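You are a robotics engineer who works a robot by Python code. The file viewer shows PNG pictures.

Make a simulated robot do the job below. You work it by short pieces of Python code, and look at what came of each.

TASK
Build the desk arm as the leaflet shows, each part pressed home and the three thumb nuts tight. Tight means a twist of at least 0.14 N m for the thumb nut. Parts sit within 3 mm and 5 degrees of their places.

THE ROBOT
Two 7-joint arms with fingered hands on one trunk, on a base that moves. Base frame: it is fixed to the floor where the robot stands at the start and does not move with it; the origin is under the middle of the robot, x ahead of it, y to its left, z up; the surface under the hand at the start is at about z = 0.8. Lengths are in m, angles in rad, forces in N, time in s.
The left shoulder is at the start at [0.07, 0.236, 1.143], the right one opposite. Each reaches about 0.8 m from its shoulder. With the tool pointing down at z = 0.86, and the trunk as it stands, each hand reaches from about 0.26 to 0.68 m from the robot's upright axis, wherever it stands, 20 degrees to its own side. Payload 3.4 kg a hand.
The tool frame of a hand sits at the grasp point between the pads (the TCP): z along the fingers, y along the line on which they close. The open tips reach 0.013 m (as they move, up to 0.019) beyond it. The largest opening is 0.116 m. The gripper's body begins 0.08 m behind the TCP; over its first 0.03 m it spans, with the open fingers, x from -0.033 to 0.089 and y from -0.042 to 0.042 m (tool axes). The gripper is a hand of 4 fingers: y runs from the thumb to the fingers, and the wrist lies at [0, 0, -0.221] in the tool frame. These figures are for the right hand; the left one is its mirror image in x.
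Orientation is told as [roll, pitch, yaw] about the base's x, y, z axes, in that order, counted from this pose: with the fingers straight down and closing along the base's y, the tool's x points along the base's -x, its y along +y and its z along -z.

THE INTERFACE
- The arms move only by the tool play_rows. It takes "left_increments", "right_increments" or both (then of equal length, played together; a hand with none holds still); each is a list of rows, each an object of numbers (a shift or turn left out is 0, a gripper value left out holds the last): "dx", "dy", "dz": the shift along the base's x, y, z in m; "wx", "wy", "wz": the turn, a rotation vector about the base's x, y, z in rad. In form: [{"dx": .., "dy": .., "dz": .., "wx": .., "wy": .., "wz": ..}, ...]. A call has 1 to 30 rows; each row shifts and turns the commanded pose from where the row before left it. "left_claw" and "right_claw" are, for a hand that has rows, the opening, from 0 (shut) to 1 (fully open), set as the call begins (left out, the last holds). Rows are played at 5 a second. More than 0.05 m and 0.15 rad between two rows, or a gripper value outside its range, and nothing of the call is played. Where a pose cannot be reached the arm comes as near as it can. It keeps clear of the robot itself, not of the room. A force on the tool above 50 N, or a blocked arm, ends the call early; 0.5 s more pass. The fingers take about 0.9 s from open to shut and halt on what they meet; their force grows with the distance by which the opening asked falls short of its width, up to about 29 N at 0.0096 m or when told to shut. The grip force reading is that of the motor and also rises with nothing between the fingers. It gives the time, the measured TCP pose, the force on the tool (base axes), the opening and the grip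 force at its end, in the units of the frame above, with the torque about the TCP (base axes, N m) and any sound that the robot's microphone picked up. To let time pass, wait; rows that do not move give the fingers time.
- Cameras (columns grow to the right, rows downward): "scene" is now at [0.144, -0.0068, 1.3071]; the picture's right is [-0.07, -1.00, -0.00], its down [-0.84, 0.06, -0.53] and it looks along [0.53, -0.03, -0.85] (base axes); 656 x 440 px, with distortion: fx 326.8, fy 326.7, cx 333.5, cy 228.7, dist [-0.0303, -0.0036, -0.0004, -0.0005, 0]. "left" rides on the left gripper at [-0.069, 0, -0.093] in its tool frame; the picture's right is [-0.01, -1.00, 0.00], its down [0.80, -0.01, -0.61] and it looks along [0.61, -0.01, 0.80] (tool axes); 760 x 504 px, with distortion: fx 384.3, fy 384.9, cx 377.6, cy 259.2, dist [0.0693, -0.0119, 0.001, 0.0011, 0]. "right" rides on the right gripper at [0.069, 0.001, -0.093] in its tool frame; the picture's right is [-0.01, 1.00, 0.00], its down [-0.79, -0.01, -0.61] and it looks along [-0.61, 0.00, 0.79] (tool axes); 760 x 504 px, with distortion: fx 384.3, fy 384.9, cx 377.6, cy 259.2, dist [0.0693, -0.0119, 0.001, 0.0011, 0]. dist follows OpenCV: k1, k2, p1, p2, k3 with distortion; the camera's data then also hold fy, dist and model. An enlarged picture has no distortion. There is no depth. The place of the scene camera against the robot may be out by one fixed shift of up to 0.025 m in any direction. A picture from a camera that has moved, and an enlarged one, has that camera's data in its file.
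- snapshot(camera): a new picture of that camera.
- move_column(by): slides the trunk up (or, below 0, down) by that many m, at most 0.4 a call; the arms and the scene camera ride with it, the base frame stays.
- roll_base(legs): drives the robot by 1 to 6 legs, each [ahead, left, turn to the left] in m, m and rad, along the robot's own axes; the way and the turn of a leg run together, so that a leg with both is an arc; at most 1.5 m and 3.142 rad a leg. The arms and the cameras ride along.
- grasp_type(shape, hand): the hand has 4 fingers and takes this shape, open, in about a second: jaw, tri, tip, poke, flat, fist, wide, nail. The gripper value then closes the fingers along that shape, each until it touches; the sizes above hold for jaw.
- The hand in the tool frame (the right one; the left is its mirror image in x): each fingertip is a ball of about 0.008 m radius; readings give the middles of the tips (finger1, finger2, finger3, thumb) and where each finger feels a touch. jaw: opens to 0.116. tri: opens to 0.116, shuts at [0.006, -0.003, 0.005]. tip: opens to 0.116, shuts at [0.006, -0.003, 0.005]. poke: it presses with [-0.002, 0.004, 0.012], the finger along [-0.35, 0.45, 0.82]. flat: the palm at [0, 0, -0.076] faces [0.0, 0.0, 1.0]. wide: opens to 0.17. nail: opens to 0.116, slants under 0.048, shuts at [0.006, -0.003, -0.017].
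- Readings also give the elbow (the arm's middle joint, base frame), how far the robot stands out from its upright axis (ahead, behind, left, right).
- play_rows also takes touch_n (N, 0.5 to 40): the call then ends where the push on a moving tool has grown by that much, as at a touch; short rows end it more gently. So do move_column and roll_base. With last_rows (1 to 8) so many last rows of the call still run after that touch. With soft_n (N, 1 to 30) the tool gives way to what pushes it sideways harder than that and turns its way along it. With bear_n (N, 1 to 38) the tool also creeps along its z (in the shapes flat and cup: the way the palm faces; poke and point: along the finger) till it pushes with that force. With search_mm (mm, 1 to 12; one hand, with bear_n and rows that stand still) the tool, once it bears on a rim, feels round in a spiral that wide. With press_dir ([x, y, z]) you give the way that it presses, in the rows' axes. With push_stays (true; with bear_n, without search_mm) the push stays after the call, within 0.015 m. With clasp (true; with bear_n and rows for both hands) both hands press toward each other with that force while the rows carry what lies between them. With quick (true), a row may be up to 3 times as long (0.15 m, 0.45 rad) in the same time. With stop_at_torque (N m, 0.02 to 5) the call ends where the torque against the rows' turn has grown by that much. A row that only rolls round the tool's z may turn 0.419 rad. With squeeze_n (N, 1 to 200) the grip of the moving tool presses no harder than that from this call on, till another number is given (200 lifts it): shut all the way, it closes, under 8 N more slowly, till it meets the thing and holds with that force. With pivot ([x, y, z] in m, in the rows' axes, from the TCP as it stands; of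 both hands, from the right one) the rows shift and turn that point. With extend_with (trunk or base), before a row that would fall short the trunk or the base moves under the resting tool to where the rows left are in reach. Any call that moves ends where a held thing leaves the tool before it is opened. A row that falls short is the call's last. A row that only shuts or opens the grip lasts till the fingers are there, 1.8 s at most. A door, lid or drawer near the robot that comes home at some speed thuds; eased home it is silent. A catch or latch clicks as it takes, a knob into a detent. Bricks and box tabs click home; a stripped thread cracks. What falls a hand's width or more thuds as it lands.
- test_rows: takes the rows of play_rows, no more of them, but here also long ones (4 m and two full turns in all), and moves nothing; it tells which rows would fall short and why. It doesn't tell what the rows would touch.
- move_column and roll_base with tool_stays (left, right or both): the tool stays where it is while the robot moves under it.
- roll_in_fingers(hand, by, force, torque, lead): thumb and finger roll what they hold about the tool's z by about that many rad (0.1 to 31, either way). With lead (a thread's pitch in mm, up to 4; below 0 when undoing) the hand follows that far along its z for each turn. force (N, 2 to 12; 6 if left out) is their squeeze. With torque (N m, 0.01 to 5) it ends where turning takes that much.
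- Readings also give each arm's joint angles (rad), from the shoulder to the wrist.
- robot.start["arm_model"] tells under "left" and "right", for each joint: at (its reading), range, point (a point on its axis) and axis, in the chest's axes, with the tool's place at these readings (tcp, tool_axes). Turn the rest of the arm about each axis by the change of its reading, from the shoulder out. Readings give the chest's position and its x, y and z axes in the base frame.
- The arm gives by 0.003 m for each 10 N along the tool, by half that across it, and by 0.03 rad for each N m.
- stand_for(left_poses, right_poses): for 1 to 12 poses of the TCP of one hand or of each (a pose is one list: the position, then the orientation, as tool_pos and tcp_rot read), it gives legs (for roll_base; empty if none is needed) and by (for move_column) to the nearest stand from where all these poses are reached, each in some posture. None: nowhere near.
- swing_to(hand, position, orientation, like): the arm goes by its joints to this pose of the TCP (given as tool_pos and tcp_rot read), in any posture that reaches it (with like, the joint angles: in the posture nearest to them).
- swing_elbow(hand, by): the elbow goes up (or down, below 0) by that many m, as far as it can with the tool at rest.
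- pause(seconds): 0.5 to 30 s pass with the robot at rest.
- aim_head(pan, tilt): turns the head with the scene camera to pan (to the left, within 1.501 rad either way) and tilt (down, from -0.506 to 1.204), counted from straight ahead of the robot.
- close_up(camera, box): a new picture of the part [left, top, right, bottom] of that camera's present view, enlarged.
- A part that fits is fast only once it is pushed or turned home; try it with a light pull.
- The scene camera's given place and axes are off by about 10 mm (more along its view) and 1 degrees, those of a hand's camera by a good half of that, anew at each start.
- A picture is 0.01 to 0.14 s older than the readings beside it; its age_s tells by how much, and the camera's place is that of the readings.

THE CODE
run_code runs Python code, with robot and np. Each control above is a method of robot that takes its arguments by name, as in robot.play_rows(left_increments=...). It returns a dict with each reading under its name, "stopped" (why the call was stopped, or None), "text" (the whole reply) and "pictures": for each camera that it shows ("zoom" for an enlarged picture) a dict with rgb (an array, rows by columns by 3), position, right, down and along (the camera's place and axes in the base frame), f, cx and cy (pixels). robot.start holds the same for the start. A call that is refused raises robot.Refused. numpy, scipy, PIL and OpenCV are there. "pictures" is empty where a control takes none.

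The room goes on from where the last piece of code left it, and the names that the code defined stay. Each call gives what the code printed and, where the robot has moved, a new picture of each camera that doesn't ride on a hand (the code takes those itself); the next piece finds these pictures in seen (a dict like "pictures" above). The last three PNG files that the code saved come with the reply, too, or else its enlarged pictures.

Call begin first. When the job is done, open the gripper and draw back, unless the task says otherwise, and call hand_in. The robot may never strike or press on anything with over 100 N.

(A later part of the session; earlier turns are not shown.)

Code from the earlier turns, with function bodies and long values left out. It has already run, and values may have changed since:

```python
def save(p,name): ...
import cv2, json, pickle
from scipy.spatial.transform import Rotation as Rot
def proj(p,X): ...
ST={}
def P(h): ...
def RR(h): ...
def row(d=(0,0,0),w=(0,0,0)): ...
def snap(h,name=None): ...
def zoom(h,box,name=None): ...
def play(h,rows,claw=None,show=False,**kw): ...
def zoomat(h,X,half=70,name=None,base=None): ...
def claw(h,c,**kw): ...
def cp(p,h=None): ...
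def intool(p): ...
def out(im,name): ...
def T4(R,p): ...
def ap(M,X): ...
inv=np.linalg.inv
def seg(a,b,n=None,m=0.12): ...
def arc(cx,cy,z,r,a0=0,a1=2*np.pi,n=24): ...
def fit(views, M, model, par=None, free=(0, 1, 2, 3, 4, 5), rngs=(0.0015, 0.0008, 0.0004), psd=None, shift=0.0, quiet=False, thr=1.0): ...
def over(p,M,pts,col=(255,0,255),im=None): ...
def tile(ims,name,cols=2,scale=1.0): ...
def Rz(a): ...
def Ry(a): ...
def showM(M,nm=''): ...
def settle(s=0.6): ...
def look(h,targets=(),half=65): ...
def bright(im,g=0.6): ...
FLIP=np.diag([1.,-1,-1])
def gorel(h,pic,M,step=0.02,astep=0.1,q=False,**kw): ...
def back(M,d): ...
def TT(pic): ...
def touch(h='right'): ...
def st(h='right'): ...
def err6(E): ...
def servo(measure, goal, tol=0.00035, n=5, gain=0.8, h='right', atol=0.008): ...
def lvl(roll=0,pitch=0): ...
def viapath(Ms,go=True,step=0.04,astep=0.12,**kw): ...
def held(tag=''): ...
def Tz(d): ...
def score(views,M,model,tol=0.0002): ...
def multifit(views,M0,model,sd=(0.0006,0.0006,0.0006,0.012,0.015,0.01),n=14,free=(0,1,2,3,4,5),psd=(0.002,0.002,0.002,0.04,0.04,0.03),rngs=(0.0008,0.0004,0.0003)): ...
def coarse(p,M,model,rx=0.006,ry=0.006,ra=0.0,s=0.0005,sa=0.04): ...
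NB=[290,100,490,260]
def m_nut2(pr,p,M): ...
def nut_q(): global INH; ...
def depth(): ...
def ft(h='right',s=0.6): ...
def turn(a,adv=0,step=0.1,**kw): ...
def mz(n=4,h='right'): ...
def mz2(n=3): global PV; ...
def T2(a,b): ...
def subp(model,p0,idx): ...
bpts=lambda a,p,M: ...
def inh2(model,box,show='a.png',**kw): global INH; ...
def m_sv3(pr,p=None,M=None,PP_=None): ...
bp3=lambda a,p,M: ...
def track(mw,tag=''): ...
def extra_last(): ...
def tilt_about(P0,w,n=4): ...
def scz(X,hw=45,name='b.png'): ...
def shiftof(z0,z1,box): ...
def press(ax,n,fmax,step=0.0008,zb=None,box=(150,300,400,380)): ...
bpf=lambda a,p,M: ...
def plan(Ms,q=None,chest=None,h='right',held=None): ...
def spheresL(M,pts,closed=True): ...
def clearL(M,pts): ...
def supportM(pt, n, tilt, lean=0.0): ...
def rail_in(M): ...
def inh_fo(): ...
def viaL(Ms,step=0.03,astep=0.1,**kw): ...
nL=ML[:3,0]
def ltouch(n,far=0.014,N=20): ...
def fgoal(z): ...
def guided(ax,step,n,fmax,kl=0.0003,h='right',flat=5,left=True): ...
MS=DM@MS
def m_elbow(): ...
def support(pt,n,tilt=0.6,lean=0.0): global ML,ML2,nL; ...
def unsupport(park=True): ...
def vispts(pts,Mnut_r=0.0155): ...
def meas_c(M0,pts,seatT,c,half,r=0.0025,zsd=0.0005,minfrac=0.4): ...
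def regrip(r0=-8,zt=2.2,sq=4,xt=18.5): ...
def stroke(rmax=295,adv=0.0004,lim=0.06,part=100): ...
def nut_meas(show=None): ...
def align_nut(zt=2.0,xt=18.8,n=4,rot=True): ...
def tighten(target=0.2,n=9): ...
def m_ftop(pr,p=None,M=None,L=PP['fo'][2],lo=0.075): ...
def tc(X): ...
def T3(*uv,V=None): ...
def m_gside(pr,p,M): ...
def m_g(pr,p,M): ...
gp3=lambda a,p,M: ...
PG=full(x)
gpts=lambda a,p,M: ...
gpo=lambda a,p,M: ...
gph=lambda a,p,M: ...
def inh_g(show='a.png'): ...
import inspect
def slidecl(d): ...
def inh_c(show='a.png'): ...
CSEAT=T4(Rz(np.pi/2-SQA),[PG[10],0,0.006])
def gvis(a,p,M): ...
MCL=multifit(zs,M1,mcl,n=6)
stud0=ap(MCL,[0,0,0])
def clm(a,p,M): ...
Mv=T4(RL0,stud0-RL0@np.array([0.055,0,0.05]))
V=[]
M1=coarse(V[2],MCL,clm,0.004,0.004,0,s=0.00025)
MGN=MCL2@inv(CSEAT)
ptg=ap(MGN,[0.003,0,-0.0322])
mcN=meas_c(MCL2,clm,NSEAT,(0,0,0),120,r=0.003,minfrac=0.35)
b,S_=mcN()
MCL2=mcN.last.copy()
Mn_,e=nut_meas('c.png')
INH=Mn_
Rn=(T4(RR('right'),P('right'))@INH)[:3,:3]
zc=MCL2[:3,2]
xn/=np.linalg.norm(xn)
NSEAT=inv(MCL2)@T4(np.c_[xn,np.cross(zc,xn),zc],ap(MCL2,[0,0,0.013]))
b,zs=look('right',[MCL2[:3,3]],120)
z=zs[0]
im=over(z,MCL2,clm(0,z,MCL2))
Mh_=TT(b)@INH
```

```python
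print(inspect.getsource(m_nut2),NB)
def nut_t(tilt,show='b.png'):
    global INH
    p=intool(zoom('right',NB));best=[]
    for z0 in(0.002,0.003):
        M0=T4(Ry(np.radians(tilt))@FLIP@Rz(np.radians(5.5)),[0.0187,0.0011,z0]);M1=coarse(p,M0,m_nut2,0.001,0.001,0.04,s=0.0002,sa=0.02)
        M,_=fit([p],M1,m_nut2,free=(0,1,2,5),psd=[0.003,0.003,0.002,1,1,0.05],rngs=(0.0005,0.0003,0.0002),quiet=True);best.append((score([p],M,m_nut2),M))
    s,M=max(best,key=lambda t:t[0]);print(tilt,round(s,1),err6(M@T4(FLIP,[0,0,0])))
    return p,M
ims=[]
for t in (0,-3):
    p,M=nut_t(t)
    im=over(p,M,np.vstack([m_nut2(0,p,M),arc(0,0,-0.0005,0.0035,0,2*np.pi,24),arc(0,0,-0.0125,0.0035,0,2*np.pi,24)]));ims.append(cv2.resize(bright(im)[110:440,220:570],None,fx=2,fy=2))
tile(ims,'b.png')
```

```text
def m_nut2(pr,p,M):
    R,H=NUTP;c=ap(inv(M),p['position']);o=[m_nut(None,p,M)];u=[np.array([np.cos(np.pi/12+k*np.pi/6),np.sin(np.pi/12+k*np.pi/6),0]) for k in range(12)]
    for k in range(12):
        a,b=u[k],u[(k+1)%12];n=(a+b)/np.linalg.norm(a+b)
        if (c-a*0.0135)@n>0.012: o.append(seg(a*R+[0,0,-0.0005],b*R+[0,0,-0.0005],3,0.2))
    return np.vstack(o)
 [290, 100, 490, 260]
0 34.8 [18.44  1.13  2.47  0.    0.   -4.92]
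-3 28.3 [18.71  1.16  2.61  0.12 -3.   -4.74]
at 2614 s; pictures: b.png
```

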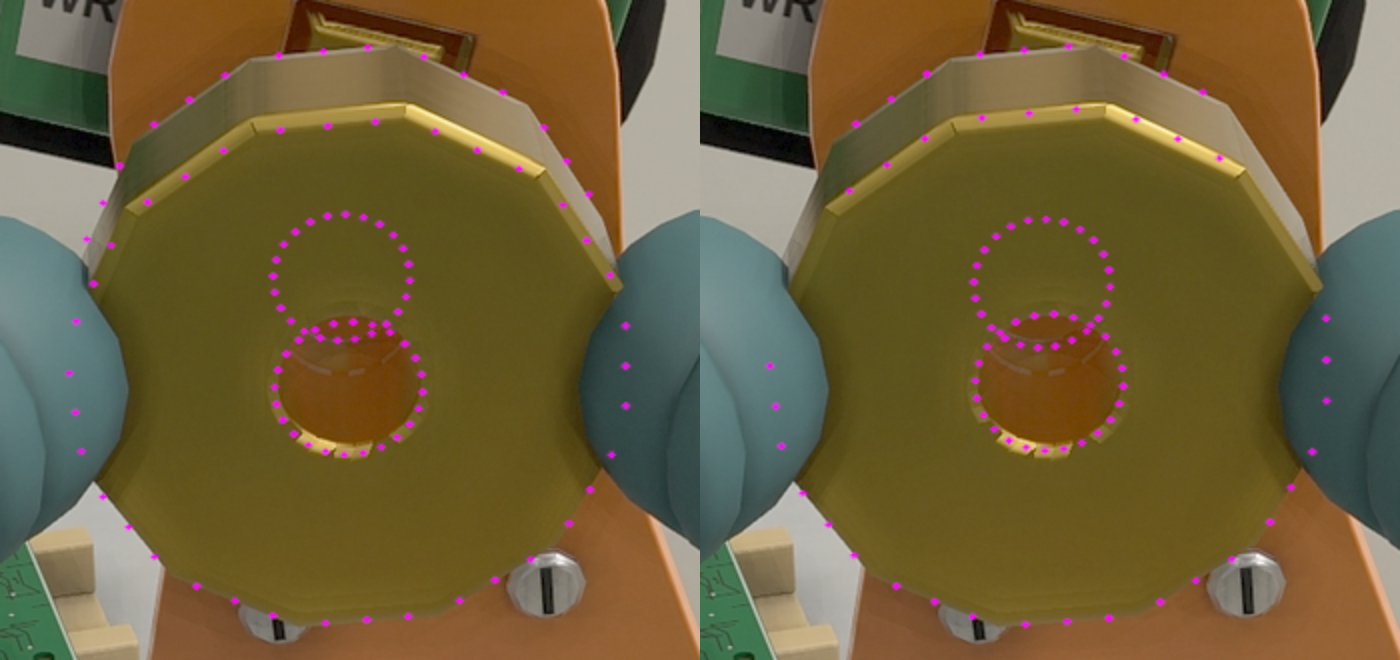

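```python
p,M=nut_t(-2.2);INH=M
Rn=(T4(RR('right'),P('right'))@INH)[:3,:3];zc=MCL2[:3,2];xn=Rn[:,0]-zc*(Rn[:,0]@zc);xn/=np.linalg.norm(xn)
NSEAT=inv(MCL2)@T4(np.c_[xn,np.cross(zc,xn),zc],ap(MCL2,[0,0,0.013]))
gq=np.vstack([seg((PG[4]-PG[5],-PG[6],0),(PG[4]-PG[5],PG[6],0),8),seg((-0.0226,-0.0075,-0.0098),(-0.0226,0.0075,-0.0098),8),seg((-0.022,-0.0084,-0.0098),(-0.017,-0.0084,-0.0098),4),seg((-0.015,-0.0084,-0.0006),(-0.011,-0.0084,-0.0006),4),seg((-0.014,PG[6],0),(-0.009,PG[6],0),4)])
Ti=inv(CSEAT);gq=np.c_[ap(Ti,gq[:,:3]),gq[:,3:]@Ti[:3,:3].T]
def clv(a,p,M):
    q=np.vstack([clm(a,p,M),gq]);Mn_=T4(RR('right'),P('right'))@INH
    u=proj(p,ap(M,q[:,:3]));hull=cv2.convexHull(proj(p,ap(Mn_,np.vstack([arc(0,0,z,0.0147,0,2*np.pi,24)[:,:3] for z in(0,-0.013)]))).astype('float32'))
    v0=proj(p,ap(Mn_,[0.007,0,-0.003]))[1]
    return q[np.array([cv2.pointPolygonTest(hull,tuple(map(float,x)),False)<0 and x[1]<v0 for x in u])]
mcN=meas_c(MCL2,clv,NSEAT,(0.003,0,0),110,r=0.002,minfrac=0.35)
b,S_=servo(mcN,Tz(0.016),tol=0.0003,n=4,gain=0.7);mcN.show('a.png',m_nut2)
s=snap('scene');zoomat('scene',stud0,30,'c.png',s)
```

```text
-2.2 34.6 [18.59  1.17  2.66  0.09 -2.2  -4.9 ]
   good 35 of 41
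   err mm/deg [0.37 1.2  7.23 1.03 1.47 0.26] F [-0.1  1.   1. ]
   good 31 of 39
   err mm/deg [ 0.02 -0.1   0.41 -0.25  0.23  0.1 ] F [ 0.  -0.6  0.2]
   good 32 of 39
   err mm/deg [ 0.03 -0.1   0.43 -0.25  0.23  0.09] F [ 1.6 -0.1  0.8]
   good 32 of 39
   err mm/deg [-0.25 -0.13  0.41  0.08 -0.24 -0.28] F [-0.5  0.3 -0.2]
   good 31 of 39
   err mm/deg [-0.62 -0.08 -0.5   0.09  0.07  0.24] F [-0.5  0.9  0.1]
at 2620 s; pictures: scene, a.png, c.png
```

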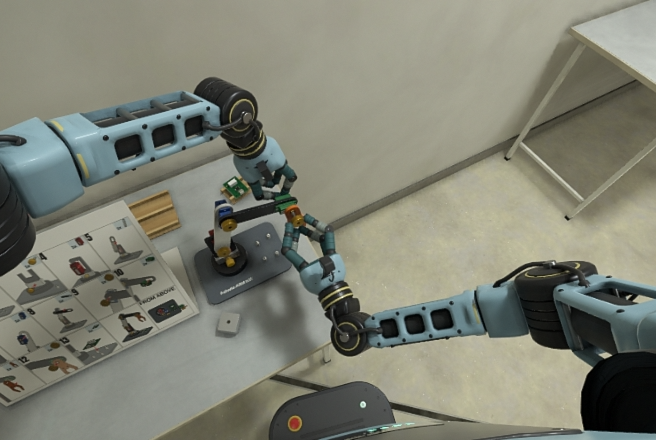

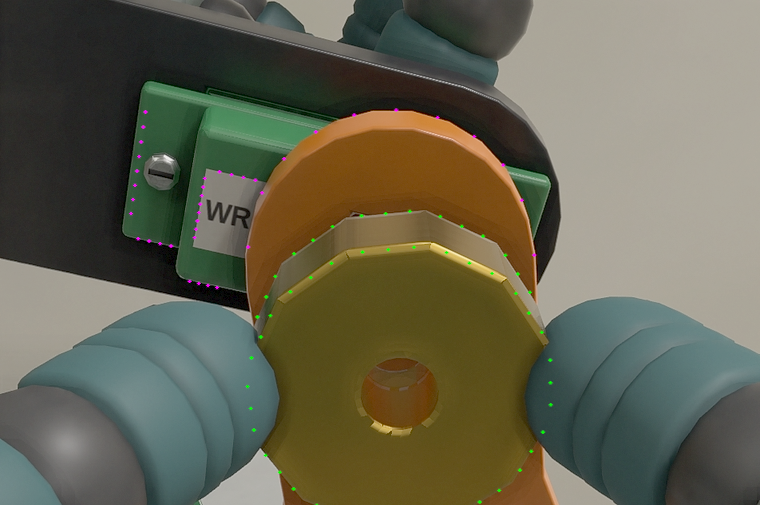

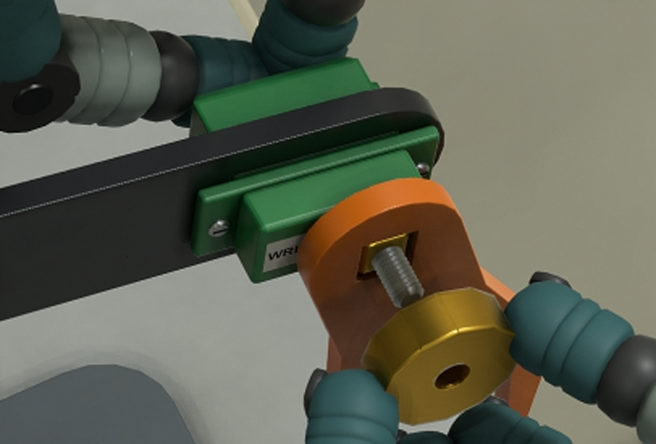

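```python
SEAT6=mcN.last.copy();AX=-SEAT6[:3,2];PV=np.array([INH[0,3],INH[1,3],0.006]);print(AX,PV,depth())
play('right',[row(S_[:3,0]*0.0004+AX*0.001)])
for k in range(16):
    play('right',[row(AX*0.0008)]);f,m=ft(s=0.5)
    if -f[2]>1.5 or np.abs(f[:2]).max()>1.8: break
M,e=nut_meas('a.png');touch()
s=snap('scene');zoomat('scene',stud0,30,'c.png',s)
```

```text
[0.9982 0.0504 0.0325] [0.0186 0.0012 0.006 ] -16.07895257020371
   roll 0 depth -13.1 f_tool [-0.   0.   0.3] Mz -0.013 gf 3.4 J7 -2.545 
   roll 0 depth -13.3 f_tool [-0.3 -0.3 -0.2] Mz -0.005 gf 2.7 J7 -2.546 
   roll 0 depth -12.9 f_tool [-0.1  0.  -0. ] Mz -0.031 gf 3.5 J7 -2.545 
   roll 0 depth -12.7 f_tool [ 0.1  0.3 -0.2] Mz 0.004 gf 3.0 J7 -2.545 
   roll 0 depth -11.4 f_tool [-0.2  0.2 -0.2] Mz -0.005 gf 3.2 J7 -2.545 
   roll 0 depth -9.7 f_tool [-0.1 -0.2 -0.1] Mz -0.015 gf 3.1 J7 -2.541 
   roll 0 depth -9.8 f_tool [-0.2 -0.1  0.1] Mz -0.001 gf 2.8 J7 -2.541 
   roll 0 depth -7.3 f_tool [ 0.2  0.5 -0.2] Mz 0.019 gf 2.6 J7 -2.541 
   roll 0 depth -6.9 f_tool [0.  0.3 0.1] Mz -0.007 gf 2.8 J7 -2.539 
   roll 0 depth -6.1 f_tool [-0.1 -0.3  0.5] Mz 0.027 gf 3.1 J7 -2.539 
   roll 0 depth -6.0 f_tool [-0.1  0.2 -1.2] Mz 0.037 gf 2.9 J7 -2.536 
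   roll 0 depth -5.4 f_tool [ 0.7  0.2 -1.1] Mz 0.023 gf 2.3 J7 -2.536 
   roll 0 depth -4.9 f_tool [ 0.4  0.7 -2.1] Mz -0.013 gf 3.2 J7 -2.536 
   nut [18.74  1.33  1.74  0.    0.   -5.19] score 35
   touch [[0.0195, 0.0145, 0.0046], None, None, [0.0181, -0.0105, 0.0044]]
at 2634 s; pictures: scene, a.png, c.png
```

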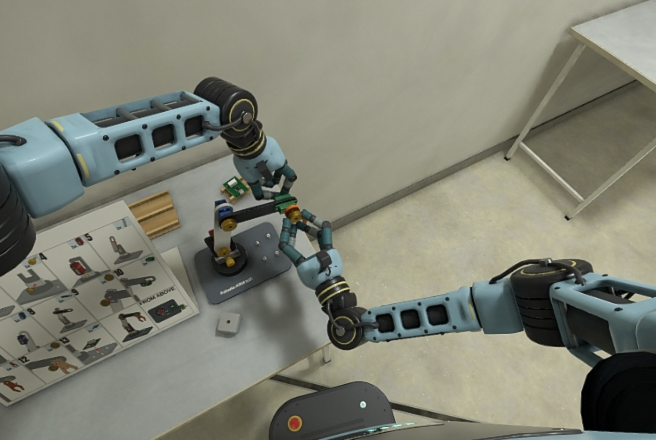

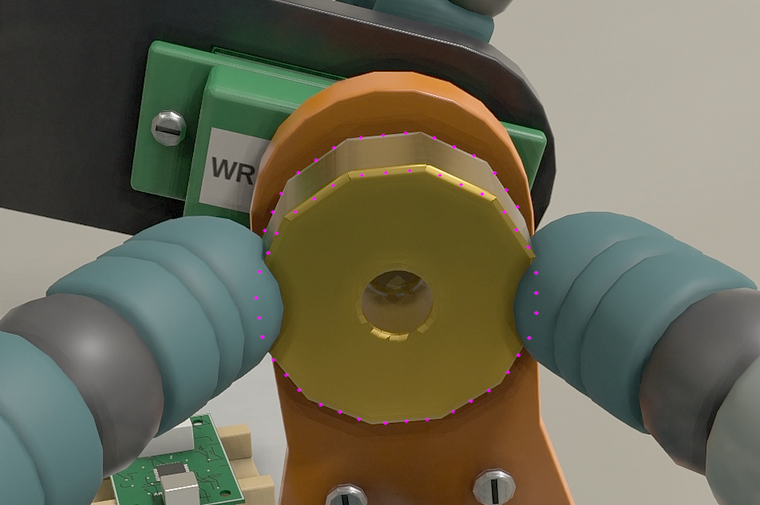

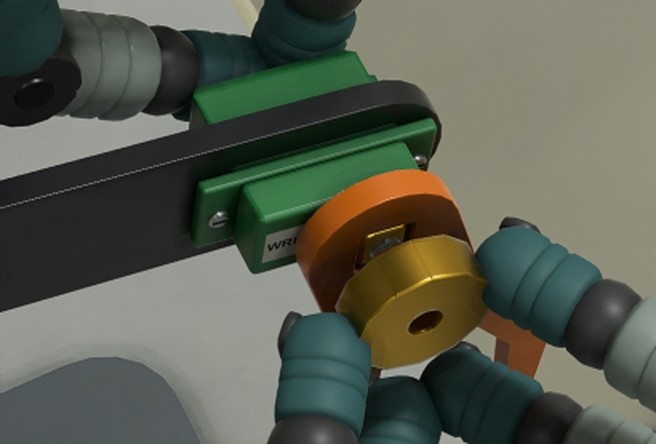

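```python
INH=M
for k in range(5):
    r=turn(np.radians(58),adv=0.00012,stop_at_torque=0.1);f,m=ft()
    if r['stopped'] or np.abs(f).max()>4.5: break
    if -f[2]<0.8: play('right',[row(AX*0.0005)])
M,e=nut_meas('a.png');touch();print('tool z vs AX',RR('right').T@AX)
```

```text
roll 58 depth -5.7 f_tool [ 0.4 -0.4 -1.6] Mz -0.006 gf 2.8 J7 -1.628 
   roll 116 depth -5.9 f_tool [ 0.1  0.  -1.3] Mz -0.041 gf 2.8 J7 -0.74 
   roll 174 depth -5.3 f_tool [-0.5 -0.7 -1.8] Mz -0.016 gf 3.5 J7 0.241 
   roll 232 depth -4.6 f_tool [-0.1  0.1 -1.1] Mz -0.018 gf 3.4 J7 1.344 
   roll 290 depth -4.9 f_tool [ 0.2  1.  -1. ] Mz -0.014 gf 3.0 J7 2.475 
   nut [ 18.52   1.03   1.05   0.     0.   -12.04] score 31
   touch [[0.0175, 0.013, 0.0049], None, None, [0.0186, -0.0121, 0.0046]]
tool z vs AX [-0.038   0.0044  0.9993]
at 2650 s; pictures: scene, a.png
```

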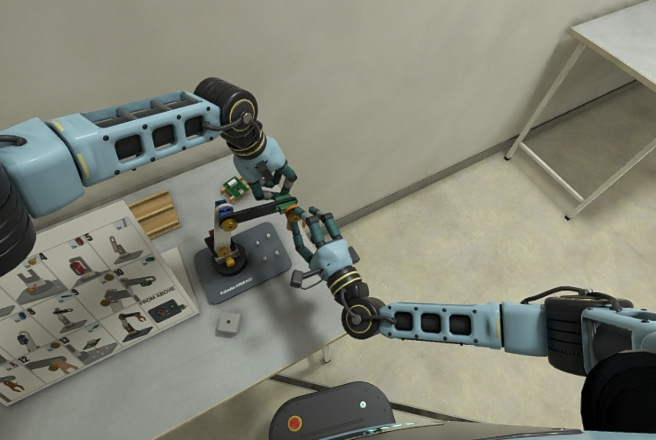

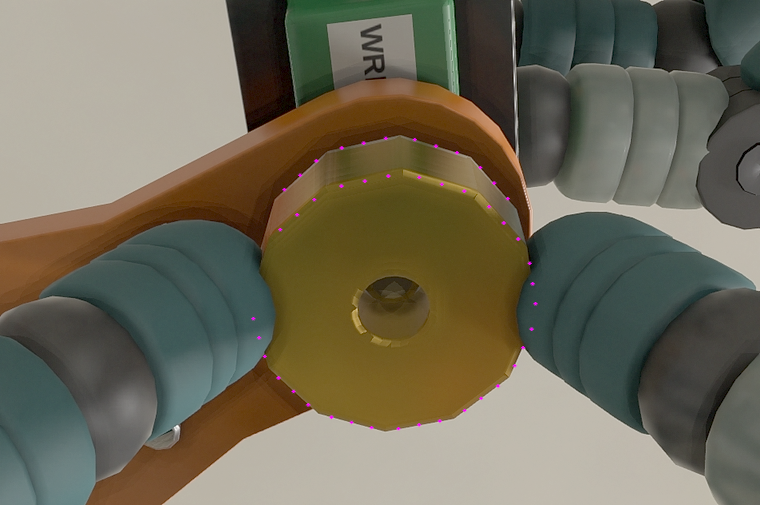

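```python
for k in range(7):
    play('right',[row(-AX*0.0006)]);f,m=ft(s=0.8)
    if f[2]>0.9: break
M,e=nut_meas('a.png');print('left',ST['left_mean force'])
s=snap('scene');zoomat('scene',stud0,30,'c.png',s)
```

```text
roll 290 depth -4.9 f_tool [ 0.3  0.7 -0.7] Mz 0.027 gf 3.0 J7 2.475 
   roll 290 depth -4.4 f_tool [-0.1  0.1  0.4] Mz -0.029 gf 3.0 J7 2.471 
   roll 290 depth -4.8 f_tool [-0.4  0.4  0.9] Mz -0.018 gf 3.4 J7 2.47 
   nut [ 18.28   0.8    1.53   0.     0.   -12.04] score 31
left [0.65, -0.29, -0.09]
at 2655 s; pictures: scene, a.png, c.png
```

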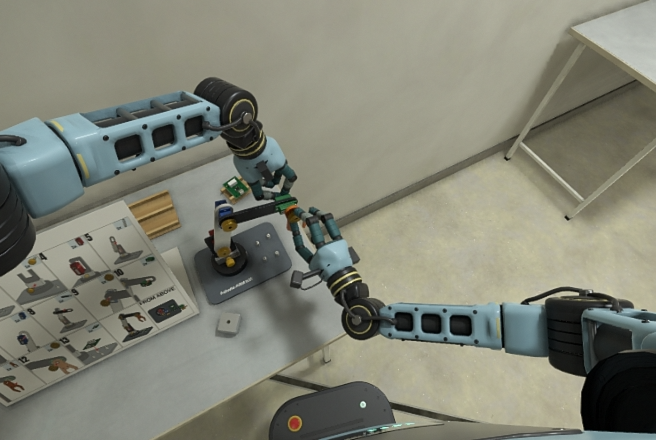

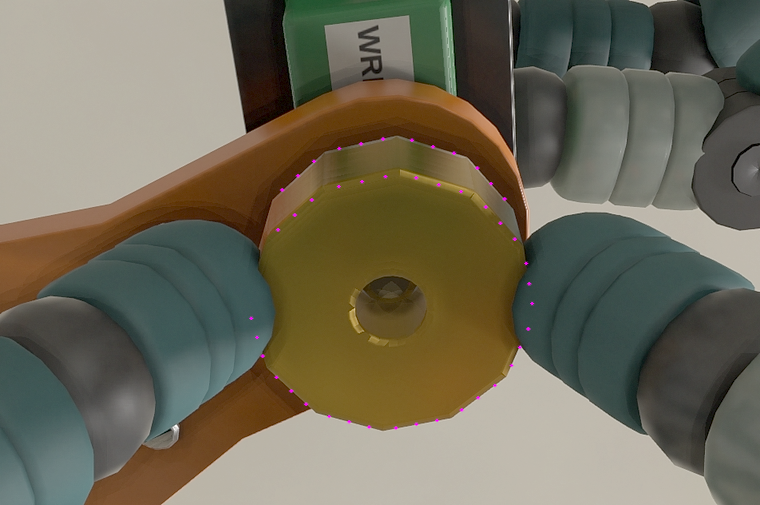

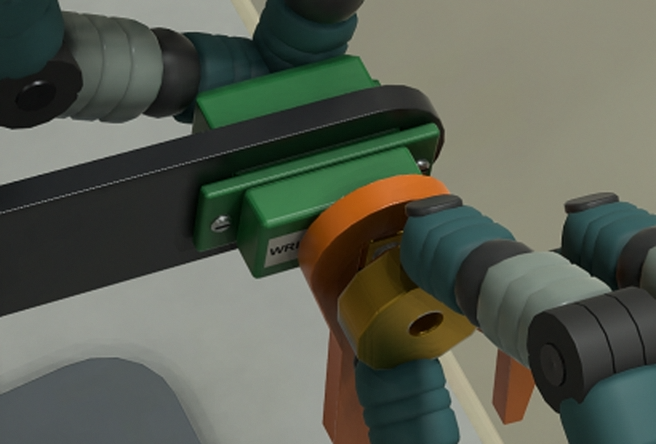

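```python
exec(inspect.getsource(align_nut).replace('nut_meas.s<36','nut_meas.s<26'))
play('right',[row(AX*0.0005)])
claw('right',0.36)
wv=np.cross(RR('right')[:,2],AX);tilt_about(P('right')+RR('right')@PV,wv,n=2);print(RR('right').T@AX)
PV=np.array([0.0185,0,0.006])
regrip(r0=0);M,e=nut_meas('a.png');touch()
```

```text
[-0.0051 -0.0047  1.    ]
   nut [19.25  1.07  4.39  0.    0.    7.48] score 40
   nut [18.37 -0.41  2.4   0.    0.   -0.08] score 50
   roll 8 depth -6.0 f_tool [0.3 0.4 0.1] Mz 0.001 gf 4.5 J7 -2.463 
   nut [18.43 -0.59  2.33  0.    0.   -0.22] score 40
   touch [[0.019, 0.012, 0.0057], None, None, [0.0168, -0.0126, 0.0055]]
at 2673 s; pictures: scene, c.png, a.png
```

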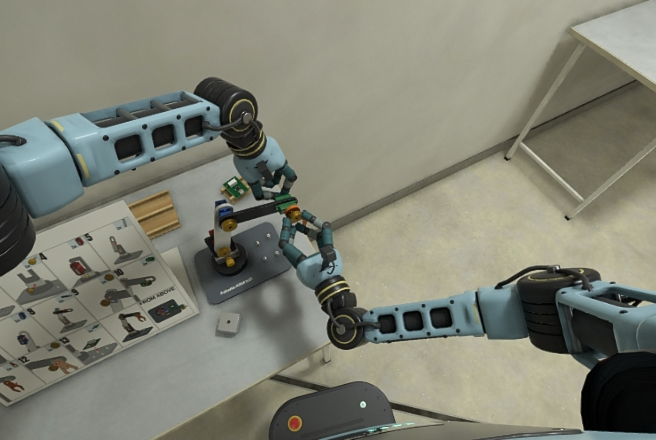

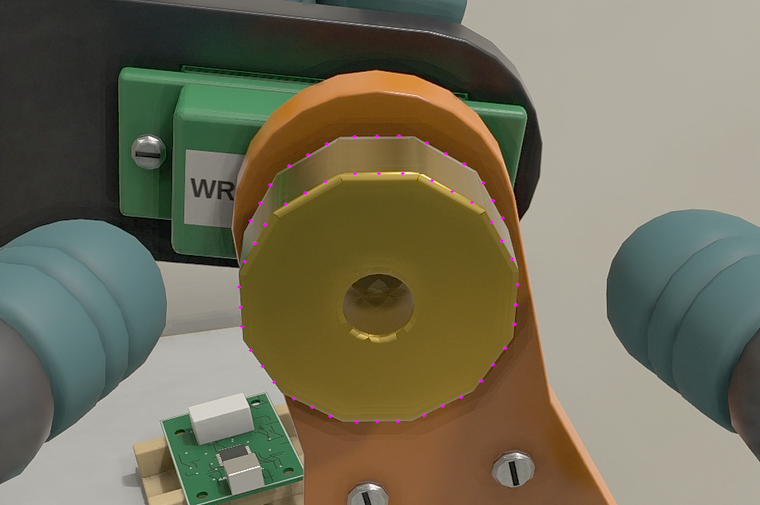

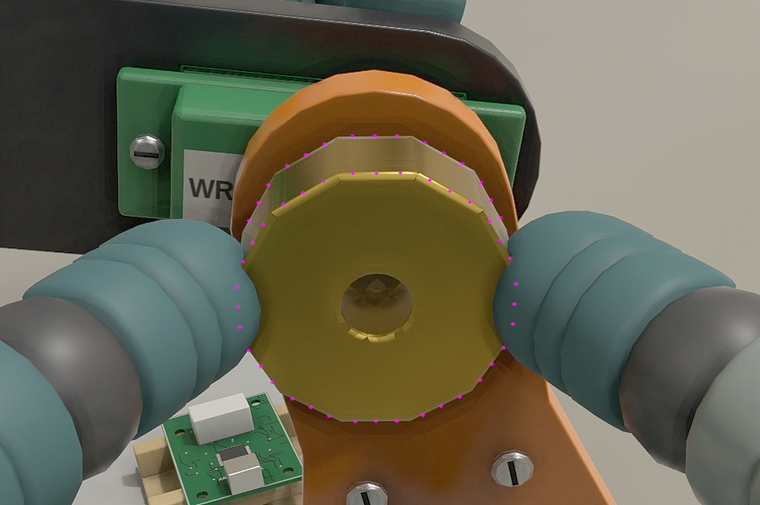

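```python
ok=stroke(rmax=295,adv=0.0003,part=100);print(ok)
if ok:
    regrip(r0=10);ok=stroke(rmax=295,adv=0.0003,part=100);print(ok)
s=snap('scene');zoomat('scene',stud0,30,'c.png',s)
```

```text
roll 107 depth -5.0 f_tool [-0.1  1.1  0.7] Mz -0.051 gf 4.1 J7 -0.85 
   nut [18.16 -0.32  2.48  0.    0.   -4.46] score 41
   roll 208 depth -6.0 f_tool [-0.5  0.8 -0.1] Mz -0.015 gf 3.9 J7 0.897 
   nut [17.22 -0.46  4.76  0.    0.   -5.35] score 36
   roll 295 depth -5.7 f_tool [ 0.1 -0.4  0.9] Mz -0.004 gf 3.9 J7 2.527 
   nut [18.4  -0.65  2.44  0.    0.   -6.49] score 38
True
   nut [18.32 -0.41  3.96  0.    0.    8.81] score 40
   nut [18.3  -0.17  2.69  0.    0.    0.12] score 49
   roll 19 depth -4.8 f_tool [-0.  -0.1  0.6] Mz 0.003 gf 4.7 J7 -2.274 
   roll 118 depth -4.3 f_tool [-0.3 -0.7  0.4] Mz -0.027 gf 4.1 J7 -0.665 
   nut [18.2  -0.22  2.35  0.    0.   -4.15] score 38
   roll 219 depth -4.5 f_tool [0.4 0.4 0.3] Mz -0.020 gf 3.8 J7 1.098 
   nut [18.2  -0.37  2.38  0.    0.   -5.59] score 40
   roll 295 depth -4.3 f_tool [-0.6  1.3 -0.2] Mz -0.035 gf 4.0 J7 2.543 
   nut [18.31  0.09  2.26  0.    0.   24.11] score 41
True
at 2718 s; pictures: scene, b.png, c.png
```

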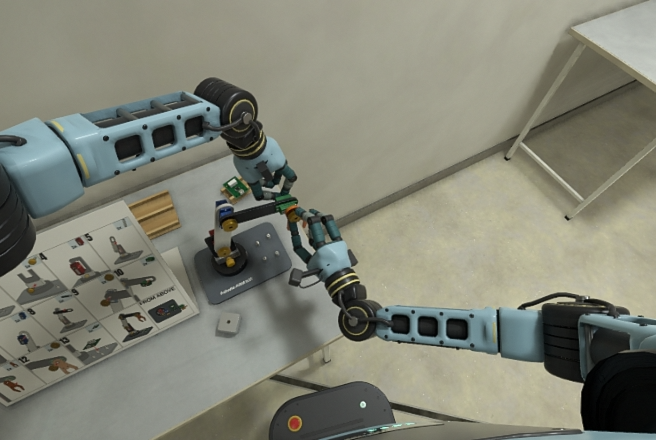

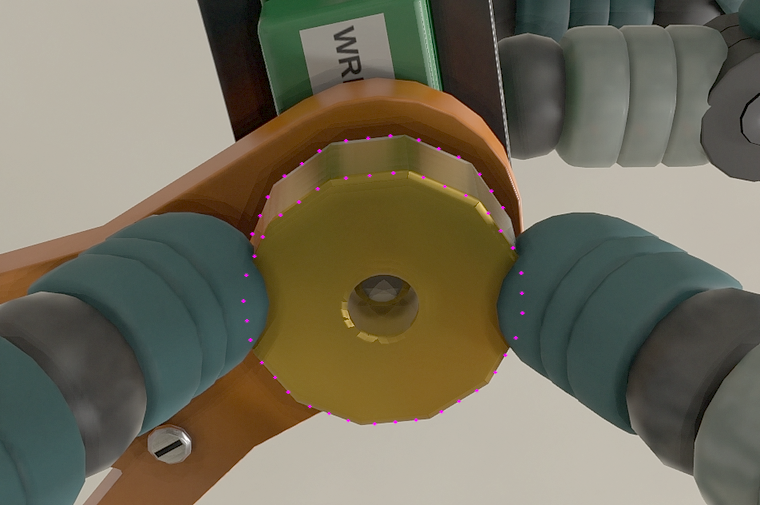

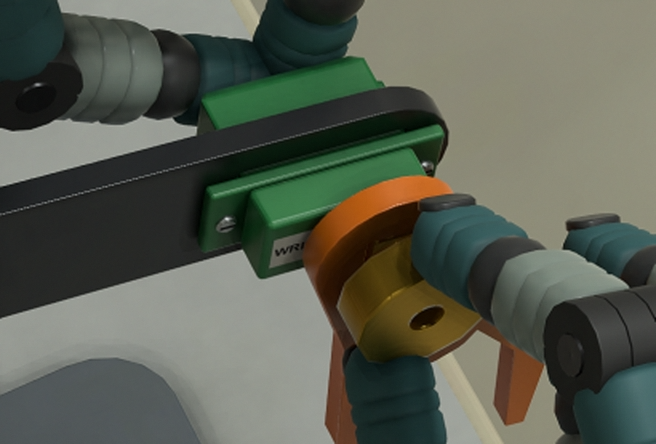

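```python
for i in range(3):
    regrip(r0=45);ok=stroke(rmax=290,adv=0.0003,part=85 if i==0 else 62);print(ok)
    if not ok: break
s=snap('scene');zoomat('scene',stud0,30,'c.png',s)
```

```text
nut [18.2   0.58  3.82  0.    0.    3.92] score 42
   nut [18.31 -0.26  3.15  0.    0.    0.14] score 49
   nut [18.86  0.66  2.43  0.    0.    0.22] score 42
   nut [18.69 -0.44  2.69  0.    0.    0.13] score 49
   roll 49 depth -5.3 f_tool [0.2 0.  0.1] Mz 0.012 gf 4.0 J7 -1.784 
   roll 134 depth -4.2 f_tool [-0.7  1.1  0.7] Mz -0.020 gf 3.7 J7 -0.414 
   nut [17.81 -0.28  2.4   0.    0.   10.65] score 34
   roll 219 depth -3.5 f_tool [0.5 0.5 0.3] Mz -0.070 gf 3.6 J7 1.103 
   nut [17.63  0.01  2.33  0.    0.    8.53] score 33
False
at 2743 s; pictures: scene, b.png, c.png
```

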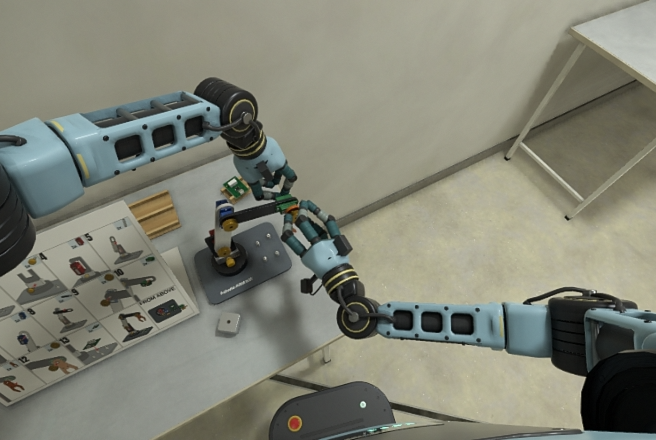

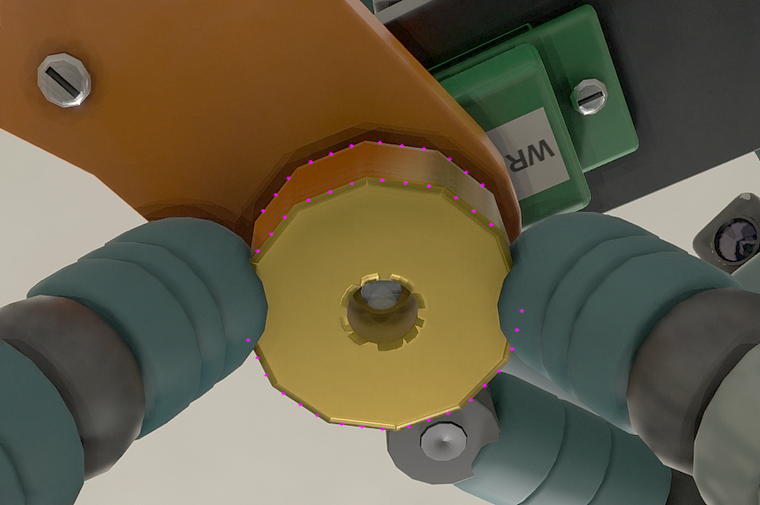

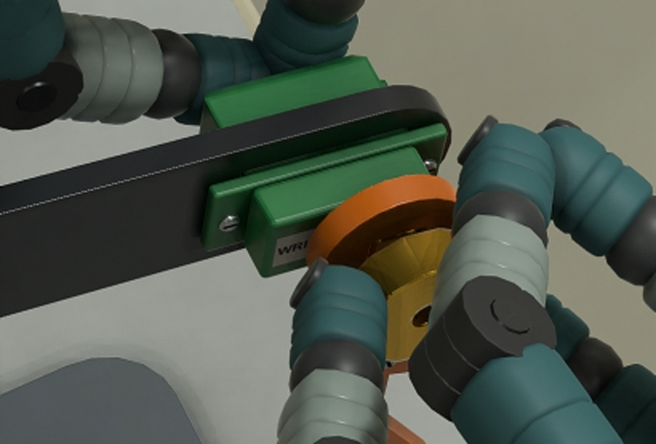

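```python
mz(5)
for i in range(2):
    regrip(r0=45,sq=5);ok=stroke(rmax=290,adv=0.0003,part=62,lim=0.085);print(ok)
    if not ok: break
mz(4)
s=snap('scene');zoomat('scene',stud0,30,'c.png',s)
```

```text
roll 218.7 f [0.3 0.6 0.2] M [0.001 0.004 0.002] Mz -0.008 gf 3.6 w 0.0145
   nut [18.59  0.21  4.05  0.    0.    1.47] score 43
   nut [18.03  0.15  3.14  0.    0.    1.39] score 43
   nut [18.95 -0.51  2.59  0.    0.    1.39] score 43
   nut [18.86 -0.44  2.48  0.    0.    1.35] score 43
   roll 45 depth -4.2 f_tool [0.1 0.  0.5] Mz 0.020 gf 4.8 J7 -1.838 
   roll 107 depth -3.7 f_tool [-1.6  1.   0.3] Mz -0.029 gf 4.9 J7 -0.853 
   nut [18.27 -0.36  1.83  0.    0.    0.43] score 34
   roll 169 depth -2.6 f_tool [-0.6  1.4 -0.4] Mz -0.047 gf 4.7 J7 0.197 
   nut [18.33 -0.19  1.75  0.    0.    0.14] score 40
   roll 231 depth -2.6 f_tool [ 0.4  1.4 -1.3] Mz 0.005 gf 5.1 J7 1.33 
   nut [17.73 -0.22  3.91  0.    0.   -0.11] score 37
   roll 290 depth -2.5 f_tool [ 0.4  0.2 -0.8] Mz -0.015 gf 4.4 J7 2.452 
   nut [18.51 -0.32  1.68  0.    0.    0.14] score 41
True
   nut [18.66 -0.51  3.21  0.    0.    4.59] score 44
   nut [17.34 -0.15  2.7   0.    0.    0.48] score 48
   nut [18.55  0.04  1.97  0.    0.    0.43] score 42
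   roll 49 depth -2.6 f_tool [0.1 0.4 0.5] Mz 0.015 gf 5.3 J7 -1.77 
   roll 112 depth -1.9 f_tool [ 0.4 -0.3 -0.1] Mz -0.064 gf 4.6 J7 -0.782 
   nut [18.7  -1.05  1.3   0.    0.   -3.68] score 40
   roll 174 depth -1.6 f_tool [-0.9  0.5 -0.1] Mz 0.011 gf 5.0 J7 0.267 
   nut [18.47 -0.87  1.35  0.    0.   -4.61] score 40
   roll 236 depth -2.4 f_tool [-1.4  0.9  0.5] Mz -0.029 gf 5.5 J7 1.421 
   nut [17.59 -0.51  1.9   0.    0.   22.26] score 36
   roll 290 depth -2.6 f_tool [4.4 0.5 0.3] Mz -0.090 gf 5.4 J7 2.44 
   nut [13.11 -0.75  9.06  0.    0.   18.52] score 19
False
   roll 289.9 f [ 3.7 -0.   0.6] M [ 0.006  0.017 -0.09 ] Mz -0.090 gf 5.6 w 0.0155
at 2808 s; pictures: scene, b.png, c.png
```

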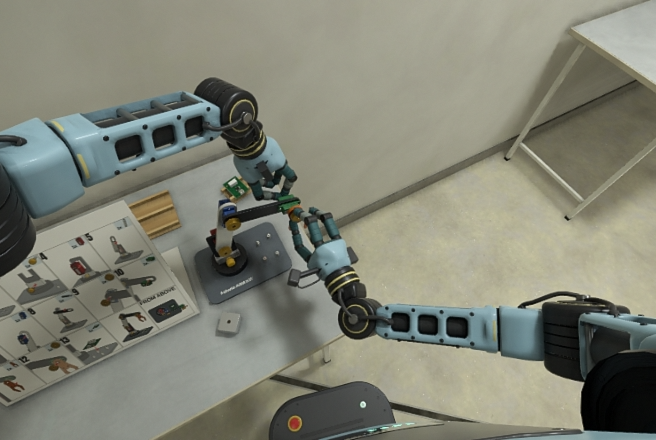

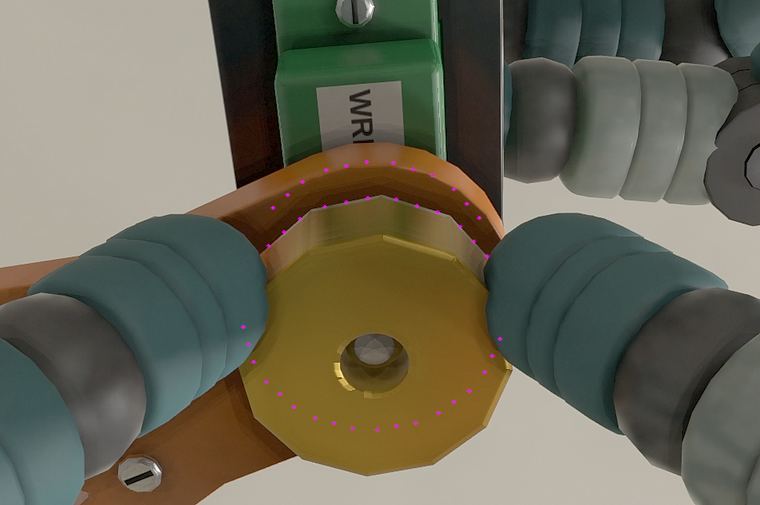

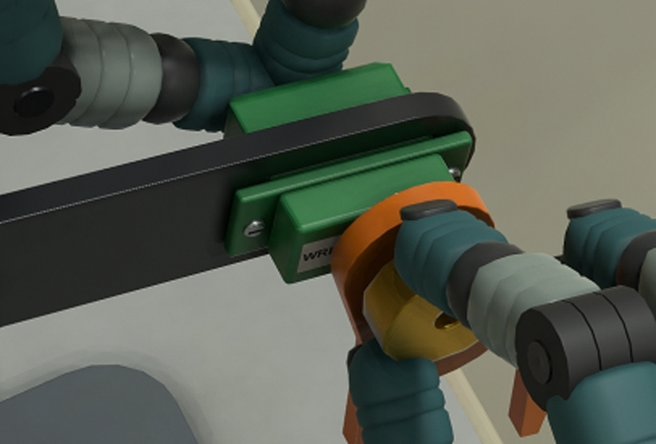

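```python
claw('right',0.4);settle();st();touch()
s=snap('scene');zoomat('scene',stud0,30,'c.png',s);zoomat('scene',MS[:3,3]+[0,-0.03,-0.02],70,'a.png',s)
z=zoom('right',NB);save(z,'b.png');print(ST['left_mean force'])
```

```text
right t 2809.6 pos [ 0.3887 -0.2696  0.9986] rel.level [-0.0426  0.0095 -1.2229] F [ 0.1 -0.1 -1. ] M [-0.02, 0.03, -0.01] w 0.0474 gf 0.0 
   touch None
[0.9, 1.27, 0.84]
at 2810 s; pictures: scene, c.png, a.png, b.png
```

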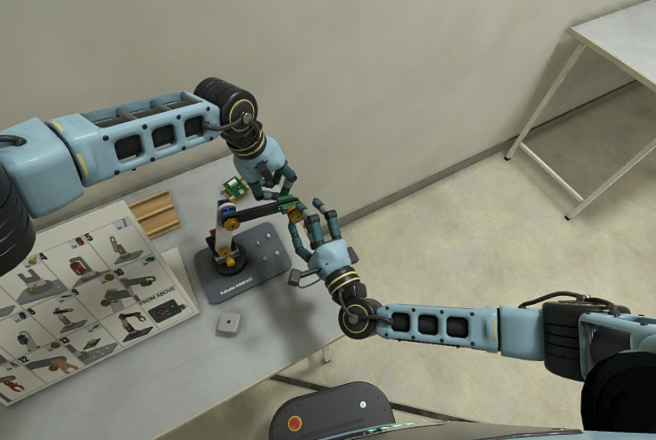

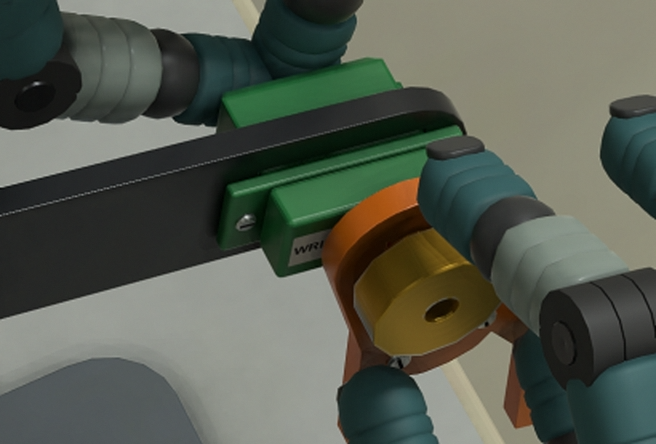

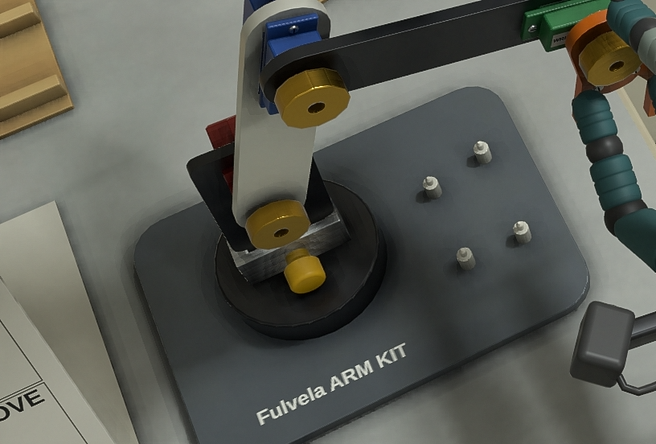

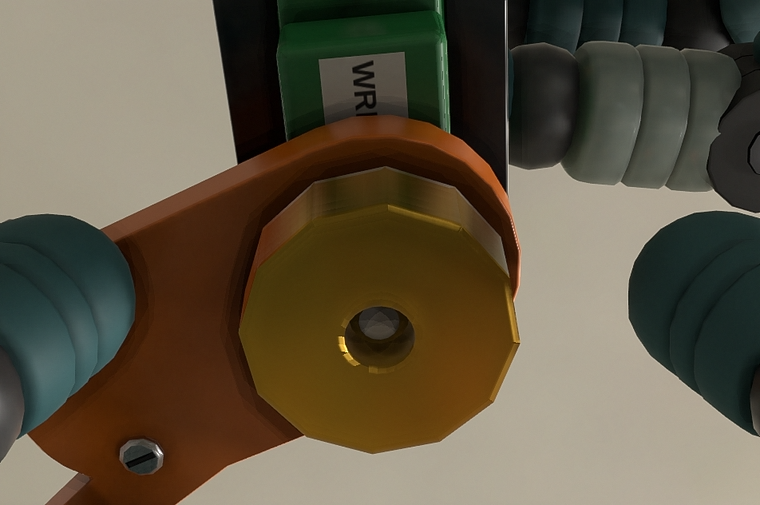

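```python
zb0=scz(MS[:3,3]+[0,-0.03,-0.03],70,None)
play('left',[row(-nL*0.0007)]*4);settle();settle();print(ST['left_mean force'])
z=zoom('right',NB);save(z,'b.png')
zb1=scz(MS[:3,3]+[0,-0.03,-0.03],70,'a.png');print(shiftof(zb0,zb1,(230,300,430,420)))
for k in range(10):
    play('left',[row(nL*0.0007)]);settle(0.6);f=np.array(ST['left_mean force'])
    if -f@nL>0.7: break
print(k,f);play('left',[row(-nL*0.0003)])
M,e=nut_meas('c.png')
```

```text
[0.22, -0.37, 0.06]
(array([-0.1, -0.2,  0. ]), 0.99)
4 [0.79 0.   0.9 ]
   nut [ 18.5    0.99   1.89   0.     0.   -13.24] score 41
at 2817 s; pictures: scene, b.png, a.png, c.png
```

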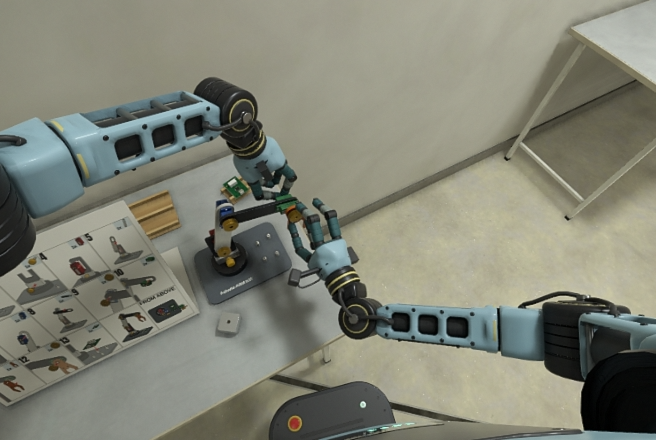

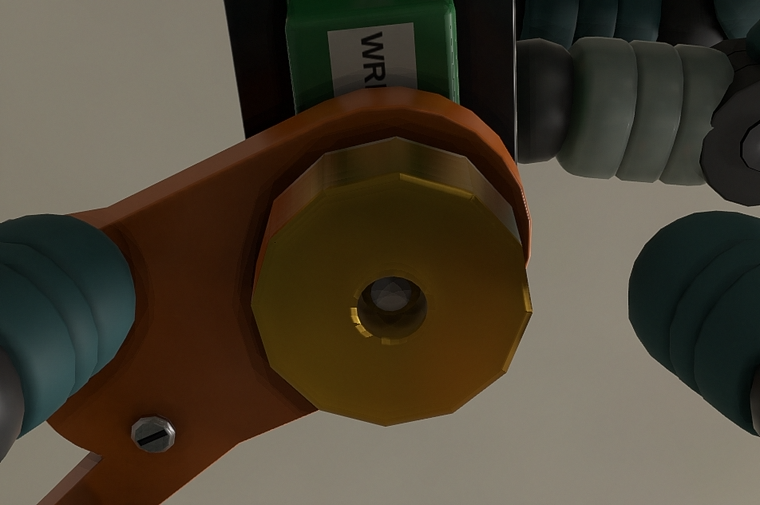

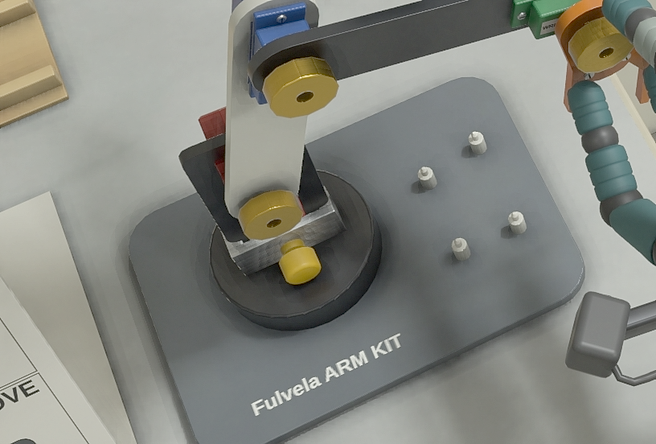

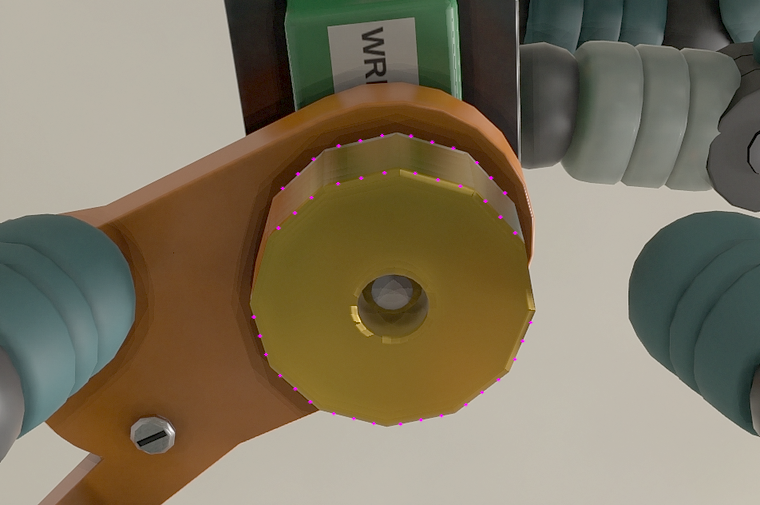

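```python
regrip(r0=75,zt=2.4,sq=20,xt=18.7);mz2()
def tighten2(target=0.2,n=9,da=3.5):
    for k in range(n):
        r=turn(np.radians(da),step=0.035);f,m,e=mz2()
        if r['stopped'] or np.abs(f).max()>4 or abs(e[0]-18.7)>2.5: return False
        if m[2]<-target:
            f,m=mz(4)
            if m[2]<-target+0.015: return True
print(tighten2())
```

```text
nut [18.71 -0.89  3.64  0.    0.   -8.32] score 43
   nut [18.8   0.67  2.39  0.    0.   -0.49] score 42
   nut [19.13  0.13  2.19  0.    0.   -0.46] score 41
   roll 67 depth -2.6 f_tool [ 0.  -0.9  0.9] Mz 0.079 gf 20.0 J7 -1.496 
   nut [19.09  0.58  1.36  0.    0.   -0.91] score 33
   roll 67.0 f [ 0.1 -0.9  1.3] M [-0.022 -0.004  0.037] Mz 0.055 gf 19.9 w 0.0143
      nut angle in world 6.1
   nut [19.08  0.53  1.44  0.    0.   -3.79] score 38
   roll 70.3 f [ 1.  -0.5  1.5] M [-0.018 -0.032 -0.025] Mz -0.015 gf 19.8 w 0.014
      nut angle in world 6.5
   nut [18.96  0.42  1.46  0.    0.   -6.98] score 33
   roll 73.7 f [ 1.3 -0.3  1.9] M [-0.024 -0.031 -0.105] Mz -0.099 gf 20.3 w 0.014
      nut angle in world 6.7
   nut [19.08  0.27  1.43  0.    0.   -7.55] score 33
   roll 77.1 f [ 0.9 -0.5  2. ] M [-0.02  -0.034 -0.158] Mz -0.148 gf 20.0 w 0.014
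      nut angle in world 9.5
   nut [19.1   0.31  1.32  0.    0.   -8.33] score 34
   roll 80.5 f [-0.1  0.7  1.4] M [-0.023 -0.015 -0.125] Mz -0.139 gf 20.3 w 0.014
      nut angle in world 12.2
   nut [18.73  0.25  1.43  0.    0.   -9.94] score 36
   roll 84.1 f [-0.3 -0.2  1.7] M [-0.002 -0.033 -0.189] Mz -0.185 gf 20.5 w 0.014
      nut angle in world 14.2
   nut [ 18.94   0.32   1.42   0.     0.   -11.05] score 36
   roll 87.4 f [0.8 0.1 1.8] M [-0.017 -0.017 -0.196] Mz -0.197 gf 19.9 w 0.014
      nut angle in world 16.3
   nut [ 19.35   0.19   1.43   0.     0.   -12.92] score 34
   roll 90.9 f [0.7 0.4 1.7] M [-0.03  -0.02  -0.222] Mz -0.230 gf 19.9 w 0.014
      nut angle in world 17.9
   roll 90.9 f [0.7 0.6 1.5] M [-0.006 -0.016 -0.2  ] Mz -0.210 gf 20.0 w 0.014
True
at 2851 s; pictures: scene, c.png, a.png
```

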